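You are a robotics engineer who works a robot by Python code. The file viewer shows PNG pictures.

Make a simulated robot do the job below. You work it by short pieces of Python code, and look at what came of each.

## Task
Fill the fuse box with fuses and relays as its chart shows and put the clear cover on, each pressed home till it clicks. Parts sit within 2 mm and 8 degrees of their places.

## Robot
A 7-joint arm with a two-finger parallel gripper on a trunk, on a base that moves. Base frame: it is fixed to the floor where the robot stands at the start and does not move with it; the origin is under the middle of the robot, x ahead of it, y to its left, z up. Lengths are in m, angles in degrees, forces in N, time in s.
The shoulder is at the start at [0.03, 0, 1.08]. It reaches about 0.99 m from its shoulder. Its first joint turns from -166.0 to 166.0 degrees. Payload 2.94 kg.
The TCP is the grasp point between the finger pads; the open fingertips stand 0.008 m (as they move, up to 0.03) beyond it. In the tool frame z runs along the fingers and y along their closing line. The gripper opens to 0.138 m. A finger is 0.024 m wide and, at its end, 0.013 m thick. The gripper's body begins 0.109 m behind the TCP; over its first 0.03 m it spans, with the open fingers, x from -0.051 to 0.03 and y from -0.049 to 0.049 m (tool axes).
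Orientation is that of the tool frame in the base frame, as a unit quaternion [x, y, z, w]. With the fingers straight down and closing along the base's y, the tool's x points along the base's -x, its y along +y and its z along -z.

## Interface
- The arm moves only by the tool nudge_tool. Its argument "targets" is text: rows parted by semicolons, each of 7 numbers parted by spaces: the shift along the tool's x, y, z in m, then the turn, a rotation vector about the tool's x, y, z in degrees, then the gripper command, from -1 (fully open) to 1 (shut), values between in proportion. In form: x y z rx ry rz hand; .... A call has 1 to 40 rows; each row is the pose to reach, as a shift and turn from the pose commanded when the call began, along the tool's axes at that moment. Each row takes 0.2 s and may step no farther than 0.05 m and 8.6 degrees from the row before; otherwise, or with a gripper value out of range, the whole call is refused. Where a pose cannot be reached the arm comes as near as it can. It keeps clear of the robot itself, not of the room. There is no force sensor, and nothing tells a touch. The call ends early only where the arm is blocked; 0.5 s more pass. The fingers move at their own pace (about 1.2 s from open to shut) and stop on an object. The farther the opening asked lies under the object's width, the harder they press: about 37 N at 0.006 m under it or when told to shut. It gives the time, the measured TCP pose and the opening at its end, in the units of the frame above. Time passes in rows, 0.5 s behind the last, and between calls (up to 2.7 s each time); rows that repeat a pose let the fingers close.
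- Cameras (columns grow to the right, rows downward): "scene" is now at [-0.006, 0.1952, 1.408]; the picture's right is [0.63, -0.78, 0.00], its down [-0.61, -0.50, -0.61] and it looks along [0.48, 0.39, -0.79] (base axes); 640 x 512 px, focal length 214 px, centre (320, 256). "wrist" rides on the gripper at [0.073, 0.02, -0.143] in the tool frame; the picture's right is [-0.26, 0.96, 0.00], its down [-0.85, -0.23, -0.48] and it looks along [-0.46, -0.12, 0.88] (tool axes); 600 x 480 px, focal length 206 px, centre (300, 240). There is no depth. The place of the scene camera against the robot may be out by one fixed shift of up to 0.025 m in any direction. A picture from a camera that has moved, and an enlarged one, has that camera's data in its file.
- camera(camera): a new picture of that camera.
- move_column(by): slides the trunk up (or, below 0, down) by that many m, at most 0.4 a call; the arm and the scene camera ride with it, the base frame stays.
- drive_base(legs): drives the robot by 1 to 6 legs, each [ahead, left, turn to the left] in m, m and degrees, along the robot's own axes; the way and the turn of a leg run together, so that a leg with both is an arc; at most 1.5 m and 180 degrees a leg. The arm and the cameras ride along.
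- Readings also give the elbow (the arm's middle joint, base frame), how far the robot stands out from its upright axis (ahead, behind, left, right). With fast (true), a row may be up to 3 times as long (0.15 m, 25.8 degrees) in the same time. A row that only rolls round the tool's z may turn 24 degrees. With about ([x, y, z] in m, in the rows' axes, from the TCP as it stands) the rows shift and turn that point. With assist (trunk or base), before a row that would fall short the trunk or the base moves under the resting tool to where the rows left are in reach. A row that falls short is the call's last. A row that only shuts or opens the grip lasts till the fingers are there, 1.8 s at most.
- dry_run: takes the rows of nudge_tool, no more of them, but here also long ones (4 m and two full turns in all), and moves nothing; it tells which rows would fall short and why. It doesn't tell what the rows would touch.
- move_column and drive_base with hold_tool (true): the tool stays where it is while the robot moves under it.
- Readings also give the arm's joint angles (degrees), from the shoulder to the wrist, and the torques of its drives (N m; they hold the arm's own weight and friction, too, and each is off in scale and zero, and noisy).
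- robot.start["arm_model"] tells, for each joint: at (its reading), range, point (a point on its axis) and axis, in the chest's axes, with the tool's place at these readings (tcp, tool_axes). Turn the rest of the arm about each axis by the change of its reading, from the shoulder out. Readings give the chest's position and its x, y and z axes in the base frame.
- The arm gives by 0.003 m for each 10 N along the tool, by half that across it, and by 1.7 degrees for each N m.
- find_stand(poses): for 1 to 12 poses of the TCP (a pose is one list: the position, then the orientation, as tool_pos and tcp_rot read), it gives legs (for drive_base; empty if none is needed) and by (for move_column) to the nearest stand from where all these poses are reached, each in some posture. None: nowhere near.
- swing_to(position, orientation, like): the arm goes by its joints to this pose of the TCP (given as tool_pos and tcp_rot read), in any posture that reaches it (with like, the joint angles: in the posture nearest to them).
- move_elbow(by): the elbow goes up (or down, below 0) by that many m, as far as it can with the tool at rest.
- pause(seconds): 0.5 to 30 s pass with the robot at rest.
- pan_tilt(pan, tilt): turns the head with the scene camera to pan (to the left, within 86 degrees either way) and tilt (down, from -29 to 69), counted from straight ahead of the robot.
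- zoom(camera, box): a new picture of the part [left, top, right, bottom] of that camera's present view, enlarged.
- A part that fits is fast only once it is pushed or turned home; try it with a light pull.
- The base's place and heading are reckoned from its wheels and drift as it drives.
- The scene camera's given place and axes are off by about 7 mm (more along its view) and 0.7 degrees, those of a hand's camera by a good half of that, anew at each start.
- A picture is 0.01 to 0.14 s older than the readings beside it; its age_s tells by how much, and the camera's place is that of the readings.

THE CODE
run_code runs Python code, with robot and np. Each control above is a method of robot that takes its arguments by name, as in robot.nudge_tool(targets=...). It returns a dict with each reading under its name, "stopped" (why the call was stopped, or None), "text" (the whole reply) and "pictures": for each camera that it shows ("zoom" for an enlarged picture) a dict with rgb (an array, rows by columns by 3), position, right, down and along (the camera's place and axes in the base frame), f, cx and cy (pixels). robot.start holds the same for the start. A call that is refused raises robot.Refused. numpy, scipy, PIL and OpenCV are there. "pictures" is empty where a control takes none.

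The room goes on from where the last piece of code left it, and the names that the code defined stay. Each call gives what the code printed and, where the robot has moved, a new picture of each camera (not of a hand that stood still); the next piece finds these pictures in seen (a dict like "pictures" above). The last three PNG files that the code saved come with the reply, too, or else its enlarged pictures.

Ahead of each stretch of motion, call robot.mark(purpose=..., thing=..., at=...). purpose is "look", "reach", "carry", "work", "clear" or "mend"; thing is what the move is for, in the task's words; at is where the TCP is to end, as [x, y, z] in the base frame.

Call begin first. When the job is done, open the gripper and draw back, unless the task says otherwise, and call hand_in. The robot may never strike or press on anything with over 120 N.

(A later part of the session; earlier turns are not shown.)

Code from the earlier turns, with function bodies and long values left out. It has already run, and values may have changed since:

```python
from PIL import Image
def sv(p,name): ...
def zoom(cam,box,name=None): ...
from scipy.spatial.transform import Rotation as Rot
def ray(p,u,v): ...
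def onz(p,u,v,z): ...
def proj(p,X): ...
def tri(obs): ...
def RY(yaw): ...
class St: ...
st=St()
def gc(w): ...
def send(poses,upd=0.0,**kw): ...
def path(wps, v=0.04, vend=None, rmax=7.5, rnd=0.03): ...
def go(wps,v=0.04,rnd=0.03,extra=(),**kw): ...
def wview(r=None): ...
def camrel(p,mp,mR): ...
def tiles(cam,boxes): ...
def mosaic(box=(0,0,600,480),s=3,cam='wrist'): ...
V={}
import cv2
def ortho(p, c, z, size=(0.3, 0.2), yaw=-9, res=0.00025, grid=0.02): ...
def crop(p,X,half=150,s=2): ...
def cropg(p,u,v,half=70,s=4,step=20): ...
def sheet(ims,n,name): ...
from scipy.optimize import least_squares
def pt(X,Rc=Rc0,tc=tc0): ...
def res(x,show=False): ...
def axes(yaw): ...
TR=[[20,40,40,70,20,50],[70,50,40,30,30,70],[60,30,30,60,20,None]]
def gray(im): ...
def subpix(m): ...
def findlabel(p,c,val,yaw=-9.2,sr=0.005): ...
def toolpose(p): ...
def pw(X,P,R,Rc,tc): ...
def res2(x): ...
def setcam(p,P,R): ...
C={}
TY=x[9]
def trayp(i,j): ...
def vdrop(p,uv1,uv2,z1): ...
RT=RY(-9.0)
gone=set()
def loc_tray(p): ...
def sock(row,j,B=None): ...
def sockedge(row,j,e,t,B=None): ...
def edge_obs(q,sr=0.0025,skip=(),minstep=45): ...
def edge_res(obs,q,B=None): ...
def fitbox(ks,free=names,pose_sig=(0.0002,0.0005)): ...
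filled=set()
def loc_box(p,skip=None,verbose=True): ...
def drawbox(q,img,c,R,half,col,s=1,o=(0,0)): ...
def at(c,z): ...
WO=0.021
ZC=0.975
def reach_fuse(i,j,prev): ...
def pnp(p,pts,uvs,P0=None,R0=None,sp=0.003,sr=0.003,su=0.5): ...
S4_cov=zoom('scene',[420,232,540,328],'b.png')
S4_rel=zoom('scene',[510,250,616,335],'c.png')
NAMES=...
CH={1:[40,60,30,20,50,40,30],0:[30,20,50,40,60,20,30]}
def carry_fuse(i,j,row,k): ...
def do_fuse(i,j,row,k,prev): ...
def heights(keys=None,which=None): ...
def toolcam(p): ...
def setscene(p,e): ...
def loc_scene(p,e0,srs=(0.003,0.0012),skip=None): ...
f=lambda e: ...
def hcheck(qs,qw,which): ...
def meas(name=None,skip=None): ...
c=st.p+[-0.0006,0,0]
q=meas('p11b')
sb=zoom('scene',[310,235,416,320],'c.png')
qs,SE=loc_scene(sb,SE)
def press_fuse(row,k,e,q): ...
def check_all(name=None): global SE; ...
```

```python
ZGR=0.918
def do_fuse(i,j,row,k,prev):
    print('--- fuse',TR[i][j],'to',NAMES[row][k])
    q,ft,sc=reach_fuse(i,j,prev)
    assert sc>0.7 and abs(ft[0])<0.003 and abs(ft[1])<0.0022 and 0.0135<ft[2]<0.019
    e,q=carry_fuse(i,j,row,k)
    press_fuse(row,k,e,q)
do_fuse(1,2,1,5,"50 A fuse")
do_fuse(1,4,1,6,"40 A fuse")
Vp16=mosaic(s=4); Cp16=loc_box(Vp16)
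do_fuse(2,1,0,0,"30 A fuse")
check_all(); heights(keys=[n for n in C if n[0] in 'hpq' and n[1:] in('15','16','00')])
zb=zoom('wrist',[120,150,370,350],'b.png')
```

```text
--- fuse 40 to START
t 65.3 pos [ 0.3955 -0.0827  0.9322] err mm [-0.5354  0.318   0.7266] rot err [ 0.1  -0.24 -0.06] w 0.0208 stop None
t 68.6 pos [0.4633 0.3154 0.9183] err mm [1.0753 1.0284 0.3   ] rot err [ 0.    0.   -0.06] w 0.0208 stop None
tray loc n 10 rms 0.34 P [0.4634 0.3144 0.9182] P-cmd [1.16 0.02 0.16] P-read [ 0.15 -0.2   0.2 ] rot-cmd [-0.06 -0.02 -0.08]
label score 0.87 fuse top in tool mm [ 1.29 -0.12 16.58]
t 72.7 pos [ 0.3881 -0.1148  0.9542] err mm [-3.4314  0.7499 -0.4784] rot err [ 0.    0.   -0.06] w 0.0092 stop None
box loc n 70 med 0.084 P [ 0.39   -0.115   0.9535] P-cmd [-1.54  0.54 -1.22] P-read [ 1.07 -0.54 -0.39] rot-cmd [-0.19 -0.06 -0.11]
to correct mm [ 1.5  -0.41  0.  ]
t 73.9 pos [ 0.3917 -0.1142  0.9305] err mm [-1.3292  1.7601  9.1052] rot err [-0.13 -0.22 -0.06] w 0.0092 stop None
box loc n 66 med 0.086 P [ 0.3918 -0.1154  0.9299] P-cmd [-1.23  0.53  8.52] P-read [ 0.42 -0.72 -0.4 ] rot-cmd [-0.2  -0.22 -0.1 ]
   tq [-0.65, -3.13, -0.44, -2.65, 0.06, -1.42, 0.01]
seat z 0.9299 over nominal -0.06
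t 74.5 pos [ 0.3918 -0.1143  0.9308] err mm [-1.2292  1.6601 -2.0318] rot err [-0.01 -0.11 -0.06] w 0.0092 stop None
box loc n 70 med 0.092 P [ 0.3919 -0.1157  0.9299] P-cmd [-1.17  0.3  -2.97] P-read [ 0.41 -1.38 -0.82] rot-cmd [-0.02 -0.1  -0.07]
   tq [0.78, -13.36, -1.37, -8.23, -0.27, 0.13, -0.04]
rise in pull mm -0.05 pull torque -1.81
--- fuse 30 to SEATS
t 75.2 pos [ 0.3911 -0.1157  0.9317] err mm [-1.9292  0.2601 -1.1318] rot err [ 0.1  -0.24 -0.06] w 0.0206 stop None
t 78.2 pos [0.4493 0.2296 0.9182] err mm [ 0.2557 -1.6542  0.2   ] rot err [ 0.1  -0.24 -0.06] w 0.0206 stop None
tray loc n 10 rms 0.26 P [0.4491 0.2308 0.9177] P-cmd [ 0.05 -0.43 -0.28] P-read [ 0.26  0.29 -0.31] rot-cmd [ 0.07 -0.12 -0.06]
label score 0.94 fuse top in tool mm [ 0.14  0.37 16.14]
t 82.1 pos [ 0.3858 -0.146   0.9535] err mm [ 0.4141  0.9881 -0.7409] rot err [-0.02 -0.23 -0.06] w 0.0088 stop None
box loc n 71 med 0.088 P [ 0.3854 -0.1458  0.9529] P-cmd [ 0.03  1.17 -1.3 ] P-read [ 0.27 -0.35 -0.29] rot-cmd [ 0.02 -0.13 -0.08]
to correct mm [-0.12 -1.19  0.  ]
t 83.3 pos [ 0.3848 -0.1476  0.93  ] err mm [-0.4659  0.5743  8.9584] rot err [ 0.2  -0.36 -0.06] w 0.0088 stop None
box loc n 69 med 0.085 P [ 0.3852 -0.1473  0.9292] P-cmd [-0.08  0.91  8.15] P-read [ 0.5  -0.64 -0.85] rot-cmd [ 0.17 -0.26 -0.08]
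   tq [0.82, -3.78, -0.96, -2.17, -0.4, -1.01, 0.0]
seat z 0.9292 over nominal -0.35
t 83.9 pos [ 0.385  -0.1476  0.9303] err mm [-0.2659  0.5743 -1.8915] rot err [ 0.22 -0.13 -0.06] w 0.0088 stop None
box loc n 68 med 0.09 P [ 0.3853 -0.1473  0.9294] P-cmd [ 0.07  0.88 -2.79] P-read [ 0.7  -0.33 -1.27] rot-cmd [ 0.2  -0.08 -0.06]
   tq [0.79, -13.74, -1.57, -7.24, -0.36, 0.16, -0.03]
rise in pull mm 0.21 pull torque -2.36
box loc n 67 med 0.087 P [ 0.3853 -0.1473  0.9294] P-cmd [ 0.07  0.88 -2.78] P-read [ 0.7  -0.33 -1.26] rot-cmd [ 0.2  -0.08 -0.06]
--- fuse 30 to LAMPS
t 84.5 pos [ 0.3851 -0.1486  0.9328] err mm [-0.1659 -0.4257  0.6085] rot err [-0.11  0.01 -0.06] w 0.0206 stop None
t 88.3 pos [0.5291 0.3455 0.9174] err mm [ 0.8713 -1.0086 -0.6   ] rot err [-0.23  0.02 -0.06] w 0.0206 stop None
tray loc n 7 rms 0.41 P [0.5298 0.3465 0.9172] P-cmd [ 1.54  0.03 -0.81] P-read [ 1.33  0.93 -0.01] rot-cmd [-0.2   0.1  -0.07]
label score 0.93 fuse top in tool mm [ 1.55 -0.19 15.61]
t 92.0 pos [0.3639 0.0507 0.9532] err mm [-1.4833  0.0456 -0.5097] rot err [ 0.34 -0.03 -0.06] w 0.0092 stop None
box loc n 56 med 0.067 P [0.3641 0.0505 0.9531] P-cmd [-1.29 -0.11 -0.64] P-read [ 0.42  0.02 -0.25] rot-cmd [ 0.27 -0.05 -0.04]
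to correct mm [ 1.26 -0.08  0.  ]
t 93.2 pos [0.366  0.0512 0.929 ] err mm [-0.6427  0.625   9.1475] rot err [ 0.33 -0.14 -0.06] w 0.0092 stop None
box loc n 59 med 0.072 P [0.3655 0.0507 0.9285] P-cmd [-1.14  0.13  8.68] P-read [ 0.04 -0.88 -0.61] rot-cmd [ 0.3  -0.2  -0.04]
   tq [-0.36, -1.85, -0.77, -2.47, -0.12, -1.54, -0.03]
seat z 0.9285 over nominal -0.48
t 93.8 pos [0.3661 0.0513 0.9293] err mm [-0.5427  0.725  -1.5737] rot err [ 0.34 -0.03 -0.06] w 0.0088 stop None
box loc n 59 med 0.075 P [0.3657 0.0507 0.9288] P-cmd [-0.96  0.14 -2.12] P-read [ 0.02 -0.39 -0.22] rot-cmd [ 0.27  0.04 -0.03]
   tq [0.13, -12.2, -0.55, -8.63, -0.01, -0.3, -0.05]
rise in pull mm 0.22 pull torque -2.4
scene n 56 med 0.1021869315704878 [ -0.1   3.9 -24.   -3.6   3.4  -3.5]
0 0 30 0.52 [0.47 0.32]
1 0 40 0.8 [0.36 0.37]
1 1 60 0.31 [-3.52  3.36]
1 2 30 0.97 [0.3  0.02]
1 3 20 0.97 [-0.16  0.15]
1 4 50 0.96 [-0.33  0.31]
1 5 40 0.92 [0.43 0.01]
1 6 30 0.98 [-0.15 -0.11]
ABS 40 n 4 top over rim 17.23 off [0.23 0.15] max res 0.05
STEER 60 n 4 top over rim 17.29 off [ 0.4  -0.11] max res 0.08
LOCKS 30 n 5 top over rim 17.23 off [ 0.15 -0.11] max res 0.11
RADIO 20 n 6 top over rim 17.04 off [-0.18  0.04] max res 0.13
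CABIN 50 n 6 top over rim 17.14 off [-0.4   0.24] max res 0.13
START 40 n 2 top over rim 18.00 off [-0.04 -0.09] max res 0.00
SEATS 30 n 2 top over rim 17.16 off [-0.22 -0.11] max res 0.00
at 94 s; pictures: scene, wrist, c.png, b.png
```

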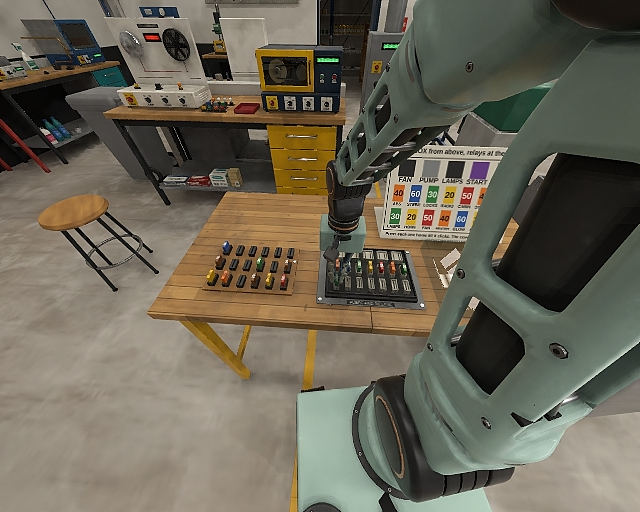

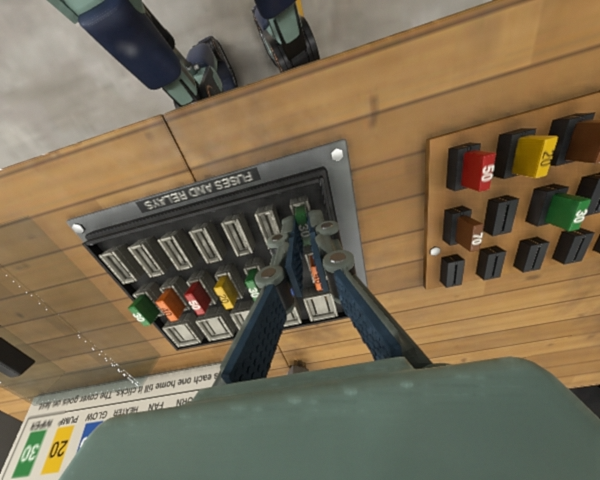

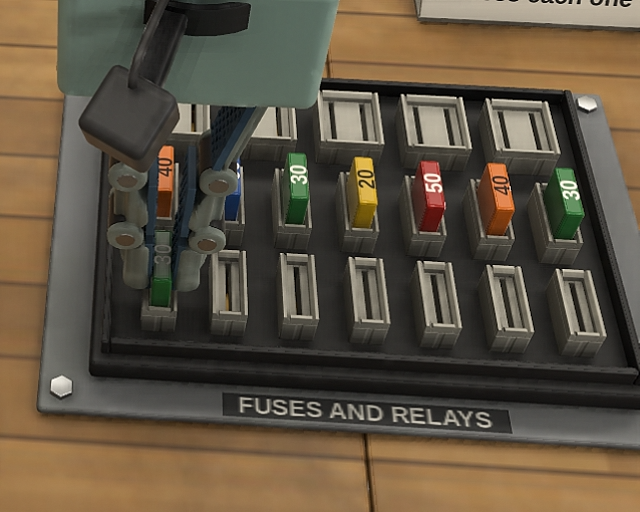

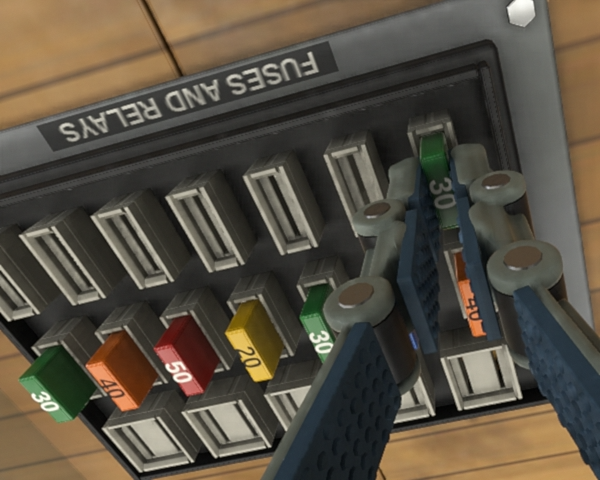

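```python
def press_fuse(row,k,e,q):
    dz=st.ft[2]-0.0159; zo=q['P'][2]-st.p[2]; c=st.p+e
    robot.mark(purpose="work", thing="%d A fuse into %s slot"%(CH[row][k],NAMES[row][k]), at=at(c,0.9295+dz).tolist())
    r=send([(at(c,z+dz-zo),RT,0.0) for z in (0.947,0.939,0.931,0.924,0.9190)])
    q=meas('q%d%d'%(row,k),skip=filled|{(row,k)}); zs=q['P'][2]; over=(zs-0.9291-dz)*1000
    print('seat z',round(zs,4),'over nominal',round(over,2))
    assert r['stopped'] is None and abs(over)<1.3
    r=send([(at(c,z),RT,0.0) for z in (0.926+dz-zo,zs+0.0014-zo)])
    q=meas('p%d%d'%(row,k),skip=filled|{(row,k)}); rise=(q['P'][2]-zs)*1000
    print('rise in pull mm',round(rise,2),'pull torque',round(r['joint torques'][1]-st.tq0[1],2))
    filled.add((row,k))
    assert rise<0.55
do_fuse(0,0,0,1,"30 A fuse")
do_fuse(0,5,0,2,"20 A fuse")
do_fuse(0,1,0,3,"50 A fuse")
check_all(); heights(keys=[n for n in C if n[0] in 'hp' and n[1:] in('16','00','01','02','03')])
zb=zoom('wrist',[170,150,420,350],'b.png')
```

```text
--- fuse 20 to HORN
t 94.6 pos [0.3668 0.0502 0.9322] err mm [ 0.1573 -0.375   1.3263] rot err [ 0.34 -0.03 -0.06] w 0.0208 stop None
t 97.8 pos [0.4168 0.4061 0.9173] err mm [ 0.8086 -0.8105 -0.7   ] rot err [ 0.24  0.1  -0.06] w 0.0208 stop None
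tray loc n 8 rms 0.27 P [0.4172 0.4072 0.9172] P-cmd [ 1.21  0.31 -0.77] P-read [-0.1   0.85 -0.31] rot-cmd [ 0.25  0.16 -0.04]
label score 0.95 fuse top in tool mm [ 1.14 -0.51 15.65]
t 101.6 pos [0.3579 0.0182 0.9545] err mm [-2.0704 -0.9001  0.7504] rot err [ 0.24  0.1  -0.06] w 0.009 stop None
box loc n 46 med 0.075 P [0.3588 0.0192 0.954 ] P-cmd [-1.14  0.13  0.21] P-read [ 0.81  0.45 -1.14] rot-cmd [0.21 0.1  0.03]
to correct mm [ 1.21 -0.28  0.  ]
t 102.9 pos [0.3596 0.0186 0.9284] err mm [-1.5834 -0.2214  9.8606] rot err [ 0.11 -0.01 -0.18] w 0.0089 stop None
box loc n 47 med 0.067 P [0.3604 0.0193 0.9285] P-cmd [-0.81  0.43  9.94] P-read [ 1.01 -0.36 -0.19] rot-cmd [ 0.22 -0.06 -0.03]
   tq [0.04, -1.14, -0.68, -2.48, -0.03, -1.84, -0.05]
seat z 0.9285 over nominal -0.37
t 103.5 pos [0.3597 0.0186 0.9287] err mm [-1.4834 -0.2214 -0.9707] rot err [ 0.25  0.21 -0.18] w 0.0087 stop None
box loc n 47 med 0.072 P [0.3605 0.0192 0.9287] P-cmd [-0.66  0.41 -1.01] P-read [ 0.32  0.05 -0.44] rot-cmd [ 0.22  0.14 -0.03]
   tq [-0.06, -10.87, -0.06, -7.12, 0.06, -0.19, -0.03]
rise in pull mm 0.18 pull torque -1.53
--- fuse 50 to FAN
t 104.3 pos [0.361  0.0192 0.9319] err mm [-0.1834  0.3786  2.2293] rot err [ 0.24  0.1  -0.18] w 0.0206 stop None
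t 106.7 pos [0.3828 0.1999 0.918 ] err mm [-0.2404  0.7828  0.    ] rot err [ 0.11 -0.01 -0.18] w 0.0206 stop None
tray loc n 8 rms 0.21 P [0.3833 0.2007 0.9183] P-cmd [0.23 1.56 0.28] P-read [-0.05  0.2   0.13] rot-cmd [ 0.07  0.02 -0.11]
label score 0.93 fuse top in tool mm [-0.02 -1.57 16.7 ]
t 109.8 pos [ 0.3535 -0.0117  0.9548] err mm [-0.3169  0.6369 -0.0017] rot err [ 0.11 -0.01 -0.18] w 0.0091 stop None
box loc n 37 med 0.061 P [ 0.3532 -0.0127  0.9546] P-cmd [-0.63 -0.38 -0.21] P-read [ 0.11 -0.59 -0.28] rot-cmd [ 0.03 -0.02 -0.06]
to correct mm [0.62 0.36 0.  ]
t 111.1 pos [ 0.3546 -0.0116  0.9283] err mm [0.1659 0.3804 8.2914] rot err [-0.03 -0.34 -0.18] w 0.0091 stop None
box loc n 38 med 0.068 P [ 0.3539 -0.0118  0.9291] P-cmd [-0.49  0.13  9.07] P-read [ 0.16 -0.18 -0.06] rot-cmd [ 0.01 -0.39 -0.09]
   tq [-0.34, -1.36, -0.15, 0.04, 0.07, -0.4, 0.05]
seat z 0.9291 over nominal -0.82
t 111.8 pos [ 0.3549 -0.0116  0.9286] err mm [ 0.4659  0.3804 -2.0893] rot err [ 0.11 -0.01 -0.18] w 0.0086 stop None
box loc n 38 med 0.073 P [ 0.3542 -0.0119  0.9293] P-cmd [-0.27  0.08 -1.37] P-read [ 0.03 -0.02  0.61] rot-cmd [ 0.05 -0.08 -0.09]
   tq [-0.24, -10.68, -0.32, -6.61, 0.04, 0.21, -0.05]
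rise in pull mm 0.23 pull torque -2.78
--- fuse 40 to HEATER
t 112.6 pos [ 0.3544 -0.0103  0.9302] err mm [-0.0341  1.6804 -0.4893] rot err [ 0.11 -0.01 -0.18] w 0.0211 stop None
t 115.8 pos [0.4095 0.367  0.9164] err mm [ 0.0988  1.6482 -1.6   ] rot err [ 0.11 -0.01 -0.18] w 0.0211 stop None
tray loc n 4 rms 0.24 P [0.4106 0.3676 0.9175] P-cmd [ 1.25  2.29 -0.51] P-read [0.5  0.71 0.36] rot-cmd [ 0.11  0.1  -0.05]
label score 0.84 fuse top in tool mm [ 0.98 -2.14 15.91]
t 119.9 pos [ 0.347  -0.0417  0.9526] err mm [-2.7888  2.4105 -1.4114] rot err [ 0.11 -0.12 -0.18] w 0.0092 stop None
box loc n 33 med 0.057 P [ 0.3482 -0.0426  0.9515] P-cmd [-1.56  1.5  -2.48] P-read [ 0.99 -0.58 -0.48] rot-cmd [-0.03 -0.09 -0.1 ]
to correct mm [ 1.5  -1.48  0.  ]
t 121.1 pos [ 0.3495 -0.046   0.9396] err mm [-1.7882 -0.4126 18.104 ] rot err [ 0.09 -0.35 -0.06] w 0.0092 stop None
box loc n 32 med 0.067 P [ 0.3508 -0.0457  0.9388] P-cmd [-0.47 -0.11 17.33] P-read [ 0.77 -0.38 -0.63] rot-cmd [-0.05 -0.31 -0.14]
   tq [0.02, 6.14, -0.31, 3.44, 0.1, -2.0, -0.03]
seat z 0.9388 over nominal 9.71
Traceback (most recent call last):
  File "code44", line 16, in <module>
    do_fuse(0,1,0,3,"50 A fuse")
    ~~~~~~~^^^^^^^^^^^^^^^^^^^^^
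  File "code43", line 8, in do_fuse
    press_fuse(row,k,e,q)
    ~~~~~~~~~~^^^^^^^^^^^
  File "code44", line 8, in press_fuse
    assert r['stopped'] is None and abs(over)<1.3
           ^^^^^^^^^^^^^^^^^^^^^^^^^^^^^^^^^^^^^^
AssertionError
at 121 s; pictures: scene, wrist, 956_zoom.png, 957_zoom.png, 958_zoom.png
```

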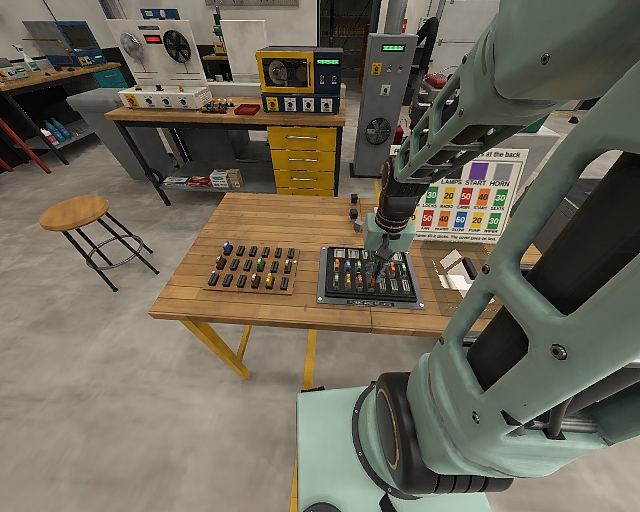

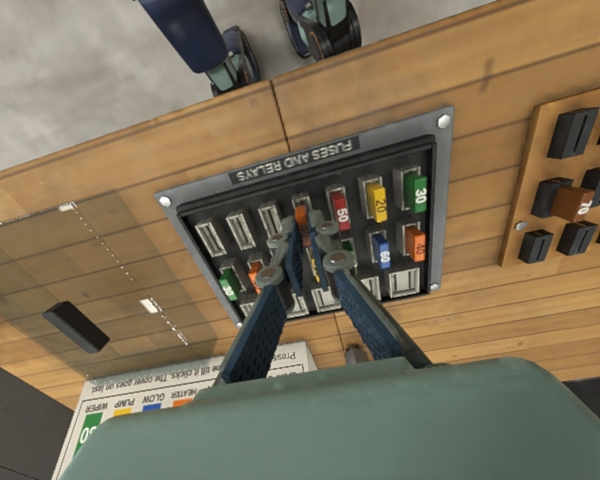

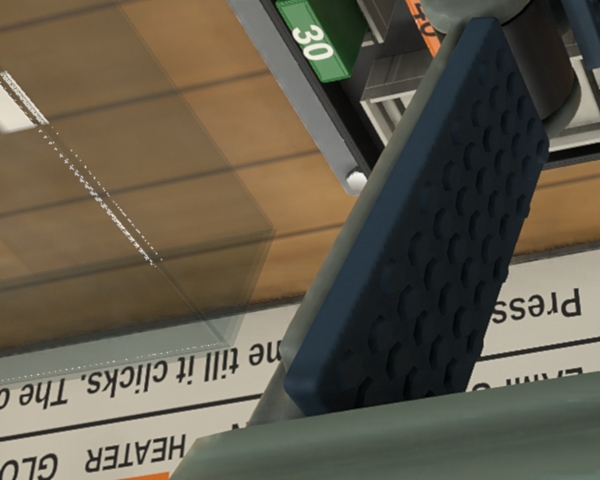

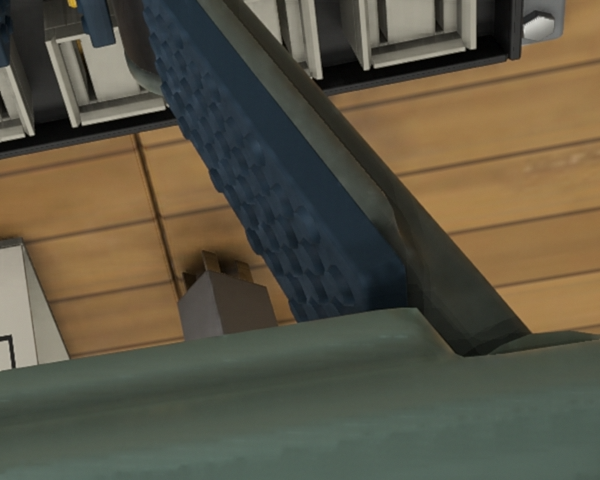

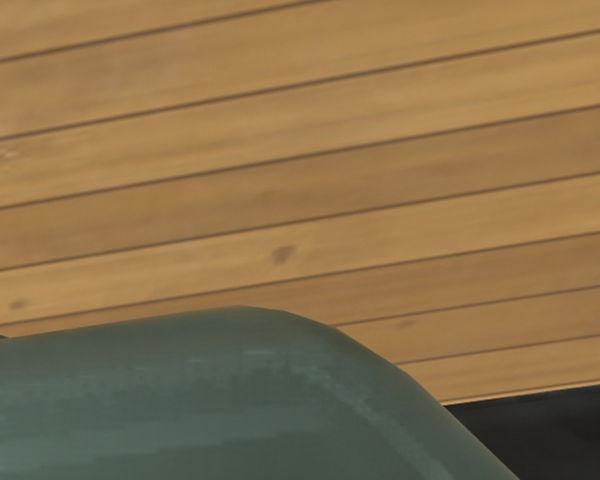

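```python
robot.mark(purpose="mend", thing="40 A fuse into HEATER slot", at=at(sock(0,3),0.942).tolist())
c=st.p.copy()
send([(at(c,0.932),RT,0.0),(at(c+[-0.0003,0.0003,0],0.940),RT,0.0),(at(c+[-0.0007,0.0012,0],0.9428),RT,0.0)])
q=meas('h03b'); e=sock(0,3)-(q['P']+q['R'].apply([st.ft[0],0,0.045])); print(e*1000)
ims=[]
for n in ['g01','h03','q03','h03b','h15','q15']:
    o=ortho(toolcam(V[n]),(0,0),-0.016,(0.024,0.07),yaw=0,res=0.0001).copy()
    for y in range(0,700,50): cv2.line(o,(0,y),(10,y),(255,0,0),1)
    cv2.putText(o,n,(5,20),0,0.7,(255,255,0),2); ims.append(o)
Image.fromarray(np.hstack(ims)).save('a.png')
sb=zoom('scene',[320,235,426,320],'c.png')
```

```text
t 122.1 pos [ 0.35   -0.0444  0.9414] err mm [-0.5882 -0.0126 -1.4   ] rot err [ 0.11 -0.12 -0.06] w 0.0088 stop None
box loc n 32 med 0.065 P [ 0.3499 -0.0437  0.9417] P-cmd [-0.65  0.7  -1.11] P-read [0.03 0.23 0.  ] rot-cmd [ 0.   -0.11 -0.12]
   tq [-0.5, -8.73, -0.25, -6.48, -0.06, -0.02, 0.01]
[-0.2385 -0.4246 -0.4816]
at 122 s; pictures: scene, wrist, a.png, c.png
```

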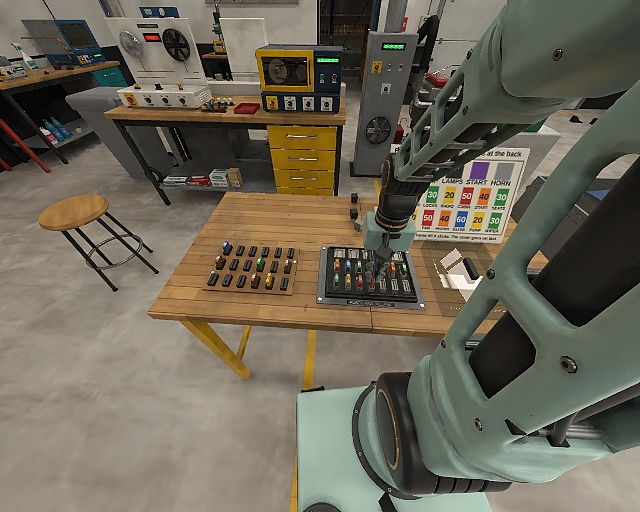

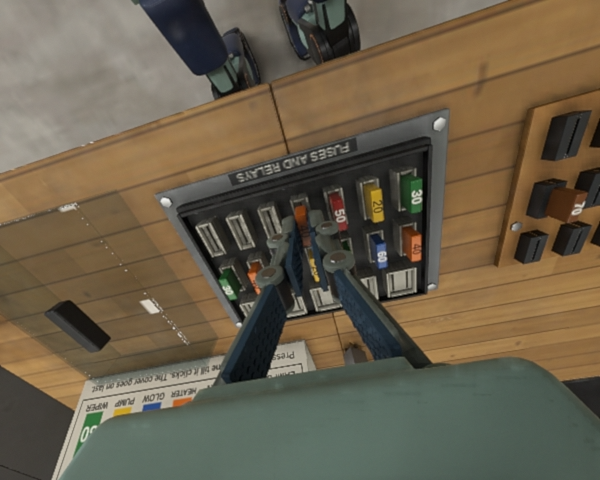

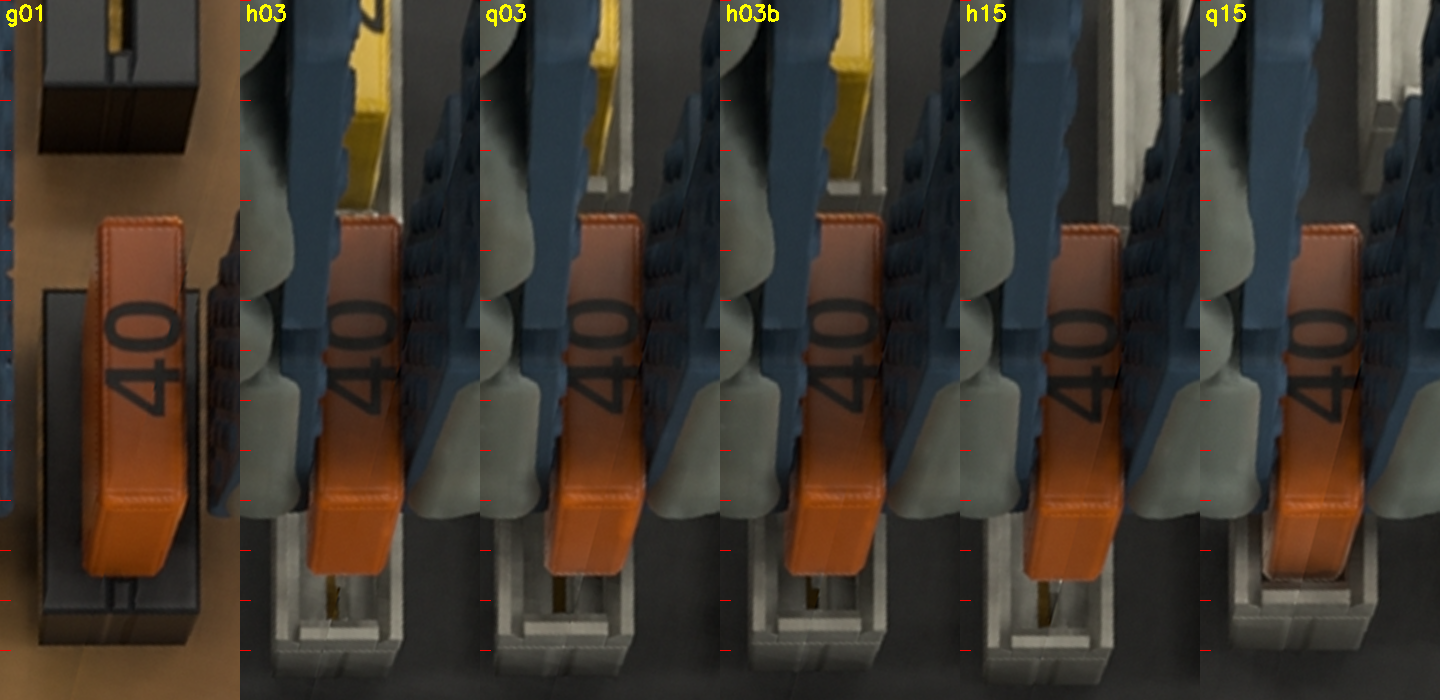

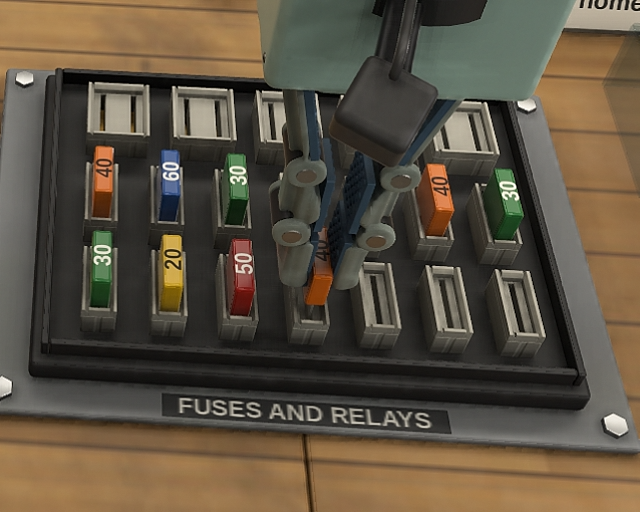

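```python
def press_fuse(row,k,e,q,gain=0.75):
    dz=st.ft[2]-0.0159; zo=np.clip(q['P'][2]-st.p[2],-0.001,0.001); e=np.array([e[0],e[1],0]); c=st.p+gain*e
    robot.mark(purpose="work", thing="%d A fuse into %s slot"%(CH[row][k],NAMES[row][k]), at=at(c,0.9295+dz).tolist())
    r=send([(at(c,z+dz-zo),RT,0.0) for z in (0.942,0.937,0.930,0.924,0.9195) if z+dz-zo<st.p[2]-0.002])
    q=meas('q%d%d'%(row,k),skip=filled|{(row,k)}); zs=q['P'][2]; over=(zs-0.9290-dz)*1000
    print('seat z',round(zs,4),'over nominal',round(over,2))
    assert r['stopped'] is None and abs(over)<1.3
    r=send([(at(c,z),RT,0.0) for z in (0.926+dz-zo,zs+0.0015-zo)])
    q=meas('p%d%d'%(row,k),skip=filled|{(row,k)}); rise=(q['P'][2]-zs)*1000
    print('rise in pull mm',round(rise,2),'pull torque',round(r['joint torques'][1]-st.tq0[1],2))
    filled.add((row,k))
    assert rise<0.55
def carry_fuse(i,j,row,k):
    assert TR[i][j]==CH[row][k] and (row,k) not in filled
    ft=st.ft; dz=ft[2]-0.0159
    hov=at(sock(row,k)-RT.apply([ft[0],0,0]),0.946+dz)+BIAS; p0=st.p.copy()
    robot.mark(purpose="carry", thing="%d A fuse"%TR[i][j], at=hov.tolist())
    st.g=0.0
    pp=path([(p0+[0,0,0.025],RT,0.0,0.02),(at(p0,0.983),RT,0.0,0.04),(at(hov,0.985),RT,0.0,0.045),(hov+[0,0,0.015],RT,0.0,0.02),(hov,RT,0.0,0.006)],rnd=0.025)
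    r=send([(p0,RT,0.0)]+pp); gone.add((i,j))
    assert r['stopped'] is None and 0.007<r['gripper_width']<0.011
    p=mosaic((0,40,600,400),s=4); q=loc_box(p); V['h%d%d'%(row,k)]=p; C['h%d%d'%(row,k)]=q
    tip=q['P']+q['R'].apply([ft[0],0,0.045]); e=(sock(row,k)-tip); e[2]=0
    print('to correct mm',(e*1000).round(2)); st.tq0=r['joint torques']
    assert q['n']>15 and np.linalg.norm(e)<0.0025
    return e,q
BIAS=np.array([0.0006,-0.0004,0.0005])
press_fuse(0,3,e,q)
check_all(); heights(keys=[n for n in C if n[0] in 'hp' and n[1:3] in('16','00','01','02','03')])
zb=zoom('wrist',[170,150,420,350],'b.png')
```

```text
t 123.2 pos [ 0.3503 -0.0434  0.9284] err mm [-0.1093  1.3058  7.8886] rot err [ 0.32 -0.37 -0.06] w 0.0088 stop None
box loc n 34 med 0.062 P [ 0.3501 -0.0441  0.9281] P-cmd [-0.27  0.61  7.6 ] P-read [ 0.03 -0.54 -0.14] rot-cmd [ 0.17 -0.36 -0.11]
   tq [0.66, -3.3, -1.18, -2.02, -0.43, -0.73, -0.05]
seat z 0.9281 over nominal -0.9
t 123.8 pos [ 0.3505 -0.0434  0.9287] err mm [ 0.0907  1.3058 -1.9117] rot err [ 0.21 -0.25 -0.06] w 0.0088 stop None
box loc n 35 med 0.063 P [ 0.3503 -0.0441  0.9283] P-cmd [-0.14  0.59 -2.27] P-read [ 0.59 -0.67 -0.39] rot-cmd [ 0.17 -0.18 -0.11]
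   tq [0.55, -10.93, -1.71, -7.65, -0.52, 0.36, -0.02]
rise in pull mm 0.23 pull torque -2.19
scene n 34 med 0.08199165055621511 [ -0.2   3.4 -26.1  -4.1   1.3  -3.4]
0 0 30 0.95 [ 0.3  -0.24]
0 1 20 0.98 [ 0.21 -0.02]
0 2 50 0.9 [0.11 0.05]
0 3 40 0.48 [ 0.17 -0.3 ]
1 0 40 0.95 [ 0.05 -0.05]
1 1 60 0.97 [ 0.26 -0.3 ]
1 2 30 0.96 [ 0.02 -0.3 ]
1 3 20 0.33 [ 3.41 -4.05]
1 4 50 0.29 [1.66 2.71]
1 5 40 0.93 [ 0.16 -0.11]
1 6 30 0.97 [-0.37 -0.13]
LAMPS 30 n 7 top over rim 17.24 off [0.51 0.11] max res 0.08
HORN 20 n 5 top over rim 17.15 off [0.48 0.29] max res 0.02
FAN 50 n 3 top over rim 17.85 off [0.04 0.32] max res 0.02
ABS 40 n 7 top over rim 17.12 off [0.3  0.24] max res 0.06
STEER 60 n 5 top over rim 17.19 off [ 0.46 -0.02] max res 0.02
LOCKS 30 n 3 top over rim 17.24 off [ 0.14 -0.1 ] max res 0.04
RADIO 20 n 4 top over rim 17.06 off [-0.18  0.05] max res 0.02
CABIN 50 n 7 top over rim 17.16 off [-0.41  0.26] max res 0.04
START 40 n 4 top over rim 16.97 off [ 0.46 -0.05] max res 0.05
SEATS 30 n 9 top over rim 17.18 off [-0.24 -0.08] max res 0.03
at 124 s; pictures: scene, wrist, c.png, b.png
```

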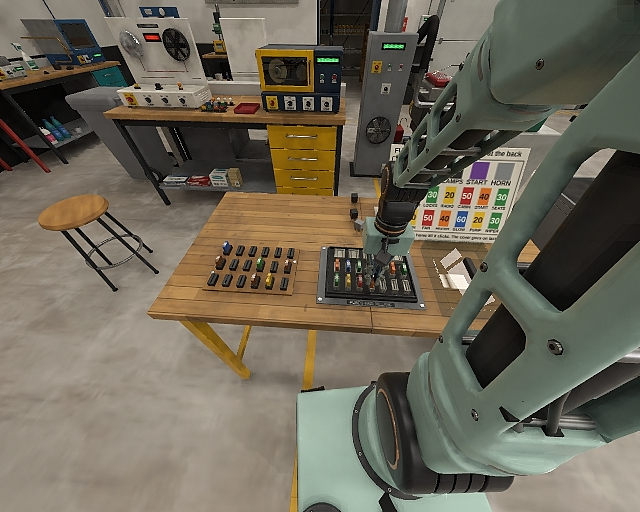

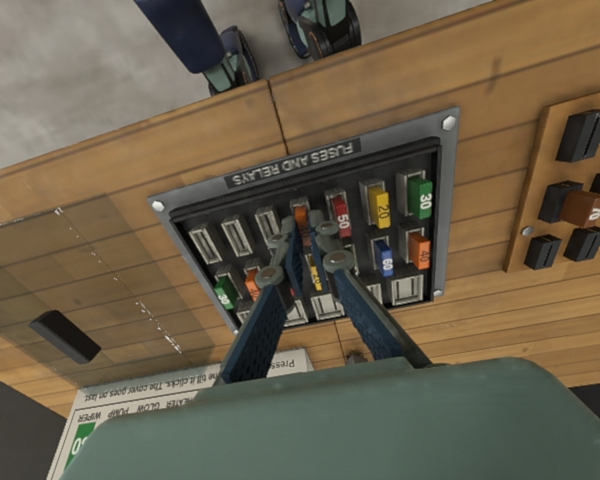

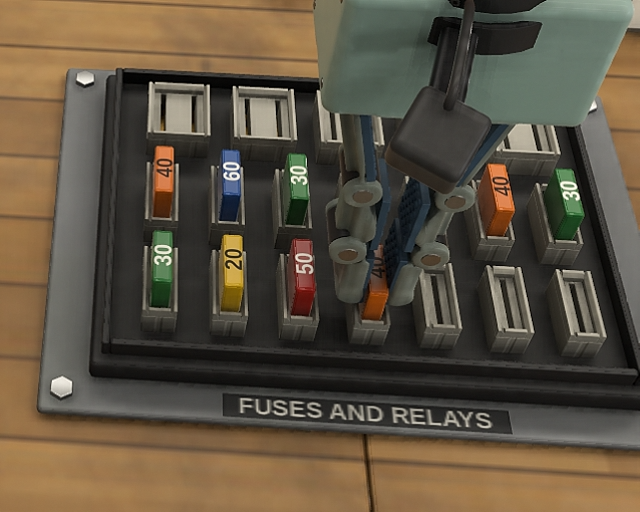

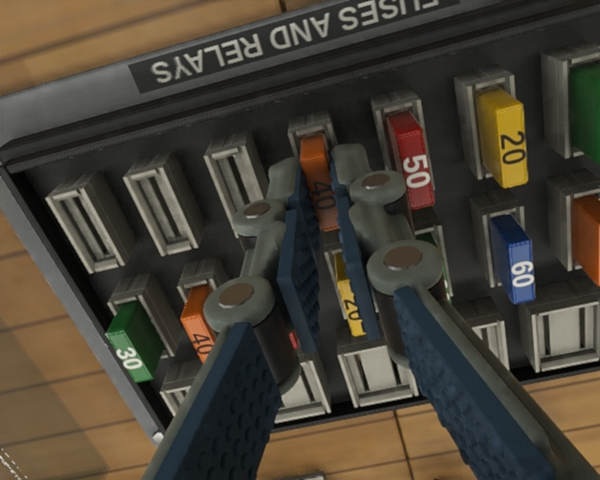

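```python
LM={}
def update_LM(keys):
    for (row,k) in sorted(filled):
        if row==2: continue
        obs=[]; c=at(sock(row,k),0.9134)
        for n in keys:
            q=C[n]; u,v=proj(q,c)
            if not(40<u<q['rgb'].shape[1]-40 and 40<v<q['rgb'].shape[0]-40) or n[1:3]=='%d%d'%(row,k): continue
            uv,sc,X=findlabel(q,c,CH[row][k],yaw=-9,sr=0.003)
            if sc>0.88: obs.append((q,*uv))
        if len(obs)>=5:
            X,er=tri(obs)
            if abs(X[2]-0.9134)<0.0004: LM[(row,k)]=X
update_LM([n for n in C if n[0] in 'hp' and n[1:3] in('14','15','16','00','01','02','03')]); print(list(LM))
def loc_box(p,skip=None,verbose=True):
    P0,R0=toolpose(p); q=setcam(p,P0,R0); skip=filled if skip is None else skip
    pts=[];uvs=[]
    for (row,k),X in LM.items():
        u,v=proj(q,X)
        if not(40<u<q['rgb'].shape[1]-40 and 40<v<q['rgb'].shape[0]-40): continue
        uv,sc,_=findlabel(q,X,CH[row][k],yaw=-9,sr=0.004)
        if sc>0.88: pts.append(X);uvs.append(uv)
    pts=np.array(pts).reshape(-1,3);uvs=np.array(uvs).reshape(-1,2); e0=np.zeros(6)
    mk=lambda e:setcam(p,P0+e[:3],Rot.from_rotvec(e[3:])*R0)
    for sr in (0.003,0.001):
        obs=edge_obs(q,sr=sr,skip=skip)
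        f=lambda e:np.r_[edge_res(obs,mk(e))/0.0001,((proj(mk(e),pts)-uvs)/0.4).ravel(),e[:3]/0.002,e[3:]/0.002]
        s=least_squares(f,e0,x_scale=0.001,loss='soft_l1'); s=least_squares(f,s.x,x_scale=0.001,loss='cauchy'); e0=s.x
        g=q['_g']; q=mk(s.x); q['_g']=g
    q['n']=len(obs)+3*len(pts); q['med']=np.median(np.abs(s.fun[:-6]))*0.1
    if verbose: print('box loc n',len(obs),len(pts),'med',round(q['med'],3),'P',q['P'],'P-cmd',((q['P']-p['cp'])*1000).round(2),'P-read',((q['P']-P0)*1000).round(2),'rot-cmd',(q['R']*p['cR'].inv()).as_rotvec(degrees=True).round(2))
    return q
_=loc_box(V['p03'])
def reach_fuse(i,j,prev):
    tgt=at(trayp(i,j),ZGR)+[-0.0008,-0.0008,0.0003]; p0=st.p.copy()
    robot.mark(purpose="clear", thing=prev, at=at(p0,0.95).tolist())
    send([(p0,st.R,WO)])
    robot.mark(purpose="reach", thing="%d A fuse"%TR[i][j], at=tgt.tolist())
    r=go([(at(p0,0.95),RT,WO,0.02),(at(p0,ZC),RT,WO,0.04),(at(tgt,ZC-0.005),RT,WO,0.047),(at(tgt,0.935),RT,WO,0.025),(tgt,RT,WO,0.008)],rnd=0.022)
    assert r['stopped'] is None
    p=mosaic((0,40,600,400),s=4); q=loc_tray(p); V['g%d%d'%(i,j)]=p; C['g%d%d'%(i,j)]=q
    uv,sc,X=findlabel(q,trayp(i,j),TR[i][j],yaw=TY,sr=0.003)
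    ft=q['R'].inv().apply(X-q['P']); print('label score',round(sc,2),'fuse top in tool mm',(ft*1000).round(2))
    st.ft=ft
    return q,ft,sc
do_fuse(2,0,0,4,"40 A fuse")
do_fuse(0,4,0,5,"60 A fuse")
do_fuse(1,3,0,6,"20 A fuse")
check_all(); heights(keys=[n for n in C if n[0] in 'hp' and n[1:3] in('02','03','04','05','06')])
zb=zoom('wrist',[250,130,550,370],'b.png')
```

```text
[(0, 0), (0, 1), (1, 0), (1, 1), (1, 2), (1, 3), (1, 4), (1, 6)]
box loc n 35 5 med 0.048 P [ 0.3503 -0.0441  0.9283] P-cmd [-0.16  0.57 -2.27] P-read [ 0.57 -0.69 -0.39] rot-cmd [ 0.18 -0.19 -0.1 ]
--- fuse 60 to GLOW
t 124.4 pos [ 0.3497 -0.0446  0.9297] err mm [-0.7093  0.1058 -0.9117] rot err [ 0.21 -0.25 -0.06] w 0.021 stop None
t 128.2 pos [0.5343 0.3865 0.9183] err mm [ 0.2811 -0.7673  0.    ] rot err [ 0.11 -0.12 -0.06] w 0.021 stop None
tray loc n 5 rms 0.13 P [0.5349 0.3876 0.9175] P-cmd [ 0.86  0.33 -0.79] P-read [ 0.48  0.68 -0.28] rot-cmd [ 0.22 -0.07 -0.08]
label score 0.93 fuse top in tool mm [ 0.12  0.41 15.93]
t 133.0 pos [ 0.3428 -0.0761  0.9459] err mm [-1.7266 -0.1064 -0.6342] rot err [ 0.11 -0.12 -0.06] w 0.0086 stop None
box loc n 27 5 med 0.031 P [ 0.3437 -0.0758  0.9456] P-cmd [-0.82  0.17 -0.92] P-read [ 0.74 -0.05 -0.16] rot-cmd [ 0.14 -0.06 -0.12]
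to correct mm [0.17 0.12 0.  ]
t 134.2 pos [ 0.344  -0.0753  0.9303] err mm [-0.6562  0.6029  9.8468] rot err [ 0.31 -0.48 -0.18] w 0.0086 stop None
box loc n 30 5 med 0.029 P [ 0.344  -0.0759  0.9288] P-cmd [-0.69  0.    8.36] P-read [ 0.16 -0.57 -1.3 ] rot-cmd [ 0.11 -0.43 -0.06]
   tq [-0.14, -2.66, -0.73, -1.31, -0.09, -0.35, -0.03]
seat z 0.9288 over nominal -0.22
t 134.9 pos [ 0.3442 -0.0753  0.9306] err mm [-0.4562  0.6029 -0.6348] rot err [ 0.11 -0.01 -0.18] w 0.0086 stop None
box loc n 30 5 med 0.033 P [ 0.3442 -0.0759  0.9291] P-cmd [-0.42  0.02 -2.15] P-read [-0.13 -0.55 -1.09] rot-cmd [ 0.12 -0.09 -0.1 ]
   tq [-0.56, -10.97, -0.29, -7.3, -0.08, 0.2, 0.09]
rise in pull mm 0.27 pull torque -2.34
--- fuse 20 to PUMP
t 135.5 pos [ 0.3434 -0.075   0.931 ] err mm [-1.2562  0.9029 -0.2348] rot err [ 0.11 -0.12 -0.18] w 0.0209 stop None
t 138.5 pos [0.3895 0.2401 0.9179] err mm [ 0.6694  0.2242 -0.4   ] rot err [ 0.11 -0.12 -0.18] w 0.0209 stop None
tray loc n 3 rms 0.07 P [0.3898 0.2406 0.9178] P-cmd [ 0.93  0.7  -0.45] P-read [0.08 0.67 0.19] rot-cmd [ 0.12 -0.06 -0.09]
label score 0.94 fuse top in tool mm [ 0.18  0.07 16.27]
t 142.5 pos [ 0.3376 -0.107   0.9481] err mm [-1.9765  0.6212  1.2329] rot err [ 0.11 -0.12 -0.18] w 0.0086 stop None
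box loc n 29 6 med 0.037 P [ 0.3382 -0.1073  0.9469] P-cmd [-1.4   0.37  0.06] P-read [ 0.63 -0.22 -0.95] rot-cmd [ 0.09 -0.09 -0.09]
to correct mm [ 0.73 -0.04  0.  ]
t 143.7 pos [ 0.3394 -0.107   0.9296] err mm [-0.7236  0.6523  9.7961] rot err [ 0.21 -0.25 -0.06] w 0.0086 stop None
box loc n 29 6 med 0.036 P [ 0.3392 -0.1073  0.9291] P-cmd [-0.96  0.4   9.33] P-read [ 0.11 -0.77 -0.33] rot-cmd [ 0.08 -0.34 -0.07]
   tq [-0.16, -1.3, -0.55, -0.88, -0.08, -0.76, 0.04]
seat z 0.9291 over nominal -0.24
t 144.2 pos [ 0.3395 -0.1071  0.9298] err mm [-0.6236  0.5523 -0.7672] rot err [ 0.11 -0.12 -0.18] w 0.0086 stop None
box loc n 30 6 med 0.038 P [ 0.3393 -0.1073  0.9293] P-cmd [-0.85  0.38 -1.28] P-read [-0.14  0.   -0.63] rot-cmd [ 0.11 -0.19 -0.08]
   tq [-0.51, -9.53, -0.8, -6.32, -0.15, 0.15, 0.05]
rise in pull mm 0.16 pull torque -1.06
--- fuse 30 to WIPER
t 145.0 pos [ 0.3394 -0.107   0.9299] err mm [-0.7236  0.6523 -0.6672] rot err [ 0.11 -0.12 -0.18] w 0.0207 stop None
t 148.4 pos [0.4555 0.2718 0.9185] err mm [ 0.6655 -0.2129  0.2   ] rot err [ 0.11 -0.12 -0.18] w 0.0207 stop None
tray loc n 4 rms 0.1 P [0.4559 0.2719 0.9173] P-cmd [ 1.04 -0.15 -0.97] P-read [ 0.25  0.08 -0.8 ] rot-cmd [ 0.13 -0.13 -0.06]
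label score 0.94 fuse top in tool mm [ 0.46  0.87 15.75]
t 152.8 pos [ 0.3334 -0.139   0.9475] err mm [-1.4394  0.2825  1.146 ] rot err [ 0.11 -0.12 -0.18] w 0.009 stop None
box loc n 28 7 med 0.039 P [ 0.3335 -0.1388  0.9459] P-cmd [-1.34  0.45 -0.41] P-read [ 0.6  -0.11 -0.88] rot-cmd [ 0.07 -0.14 -0.09]
to correct mm [ 0.63 -0.11  0.  ]
t 154.0 pos [ 0.3323 -0.1387  0.9292] err mm [-3.0107  0.6625  9.433 ] rot err [ 0.09 -0.35 -0.18] w 0.009 stop None
box loc n 27 7 med 0.037 P [ 0.3339 -0.1393  0.929 ] P-cmd [-1.46  0.06  9.28] P-read [ 0.65 -0.58 -0.81] rot-cmd [ 0.06 -0.36 -0.12]
   tq [-0.11, -1.54, -0.62, -1.97, 0.03, -0.99, -0.03]
seat z 0.929 over nominal 0.19
t 154.7 pos [ 0.3324 -0.1387  0.9294] err mm [-2.9107  0.6625 -1.5584] rot err [ 0.11 -0.12 -0.06] w 0.009 stop None
box loc n 27 7 med 0.035 P [ 0.334  -0.1393  0.9292] P-cmd [-1.31  0.08 -1.71] P-read [ 1.3  -0.08 -0.31] rot-cmd [ 0.08 -0.16 -0.11]
   tq [-0.54, -10.59, -0.56, -6.73, -0.16, 0.05, 0.09]
rise in pull mm 0.2 pull torque -0.94
scene n 32 med 0.03710755105045369 [ -4.1   0.8 -26.3  -0.9  -3.3  -0.1]
0 0 30 0.96 [-0.22 -0.39]
0 1 20 0.98 [-0.32 -0.21]
0 2 50 0.94 [-0.44 -0.24]
0 3 40 0.95 [-0.32 -0.56]
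0 4 60 0.96 [-0.36 -0.6 ]
0 5 20 0.93 [-0.42 -0.29]
0 6 30 0.33 [-0.78 -0.79]
1 0 40 0.95 [-0.16 -0.08]
1 1 60 0.98 [ 0.05 -0.39]
1 2 30 0.98 [-0.23 -0.48]
1 3 20 0.97 [-0.67 -0.32]
1 4 50 0.95 [-0.84 -0.1 ]
1 5 40 0.91 [-0.07 -0.32]
1 6 30 0.7 [-0.58 -0.23]
LAMPS 30 n 11 top over rim 17.22 off [0.54 0.12] max res 0.04
HORN 20 n 11 top over rim 17.08 off [0.51 0.29] max res 0.03
FAN 50 n 9 top over rim 17.06 off [0.4  0.35] max res 0.04
HEATER 40 n 6 top over rim 17.10 off [0.42 0.02] max res 0.02
GLOW 60 n 4 top over rim 17.20 off [ 0.32 -0.12] max res 0.01
PUMP 20 n 2 top over rim 16.96 off [0.34 0.08] max res 0.01
ABS 40 n 11 top over rim 17.15 off [0.28 0.23] max res 0.07
STEER 60 n 9 top over rim 17.17 off [ 0.47 -0.02] max res 0.03
LOCKS 30 n 6 top over rim 17.14 off [ 0.23 -0.05] max res 0.02
RADIO 20 n 4 top over rim 16.99 off [-0.12  0.09] max res 0.02
CABIN 50 n 3 top over rim 17.17 off [-0.44  0.26] max res 0.01
START 40 n 2 top over rim 16.95 off [ 0.49 -0.07] max res 0.03
SEATS 30 n 5 top over rim 17.16 off [-0.24 -0.09] max res 0.03
at 155 s; pictures: scene, wrist, c.png, b.png
```

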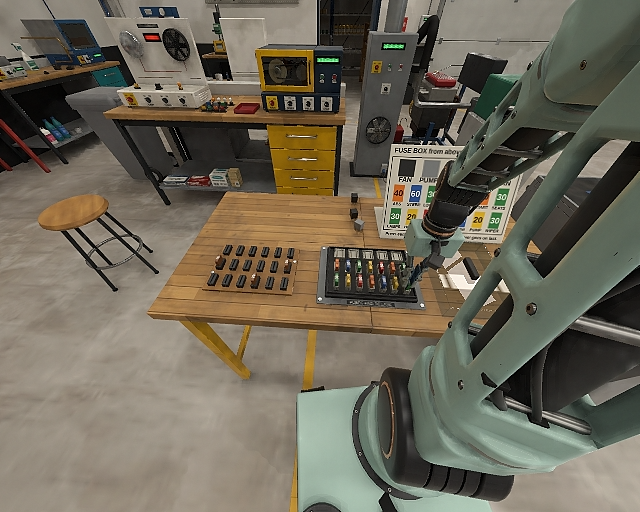

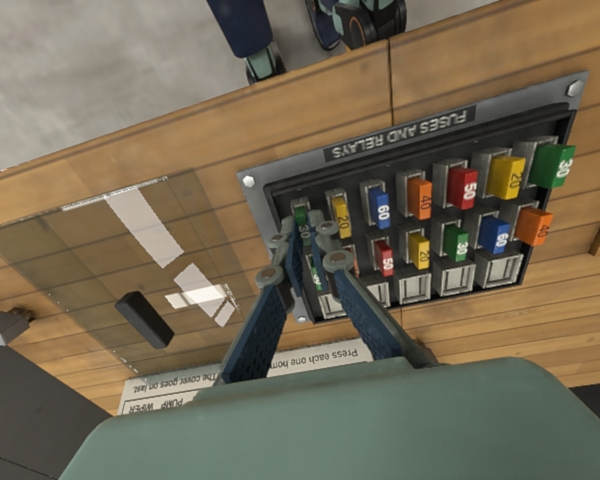

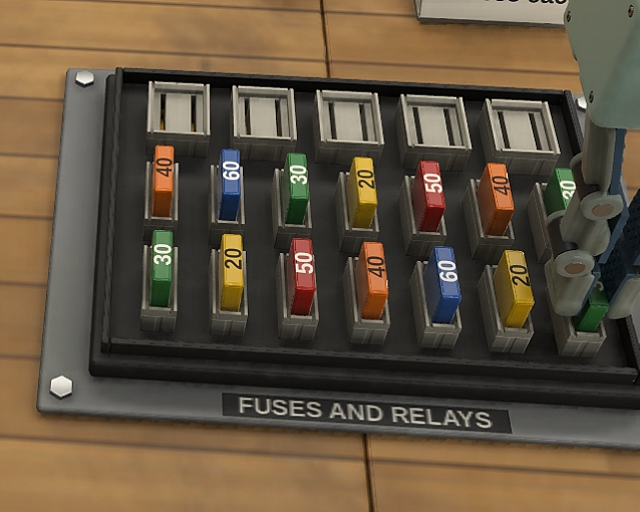

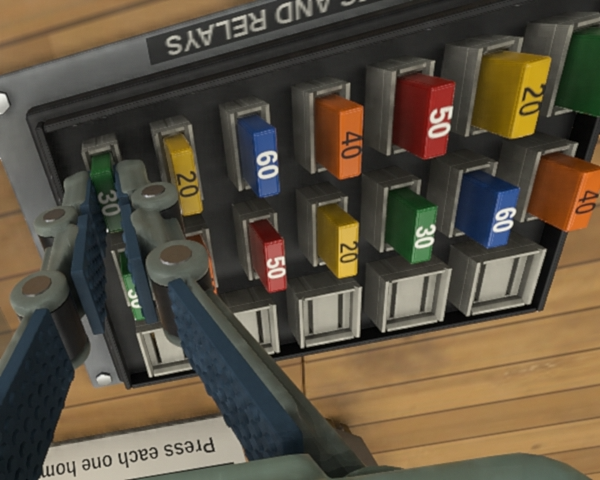

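```python
SE0=np.array([-0.1,3.7,-25.2,-3.8,2.2,-3.7])*1e-3
def keep(p): 
    return setscene(p,SE0)
SR=keep(zoom('scene',[303,175,409,260])); SRr=keep(S4_rel); SCv=keep(S4_cov)
Image.fromarray(cropg(SR,305,230,130,5)).save('a.png')
# table height from the tray's foot
print(onz(SR,335,308,0.90),onz(SR,308,218,0.90),onz(SR,305,132,0.90))
cands=['g23','g24','g22','g20','g13','p12','p11b','h13','B']
ims=[]
for n in ['g23','g24','g21','p12','h11','h14']:
    q=C[n]; u,v=proj(q,np.array([0.61,-0.03,0.88])); im=cropg(q,u,v,130,2,step=40).copy(); cv2.putText(im,n,(200,40),0,1,(255,255,0),2); ims.append(im)
sheet(ims,3,'b.png')
```

```text
[ 0.5868 -0.0583  0.9   ] [ 0.6738 -0.0595  0.9   ] [ 0.769  -0.0762  0.9   ]
at 155 s; pictures: a.png, b.png
```

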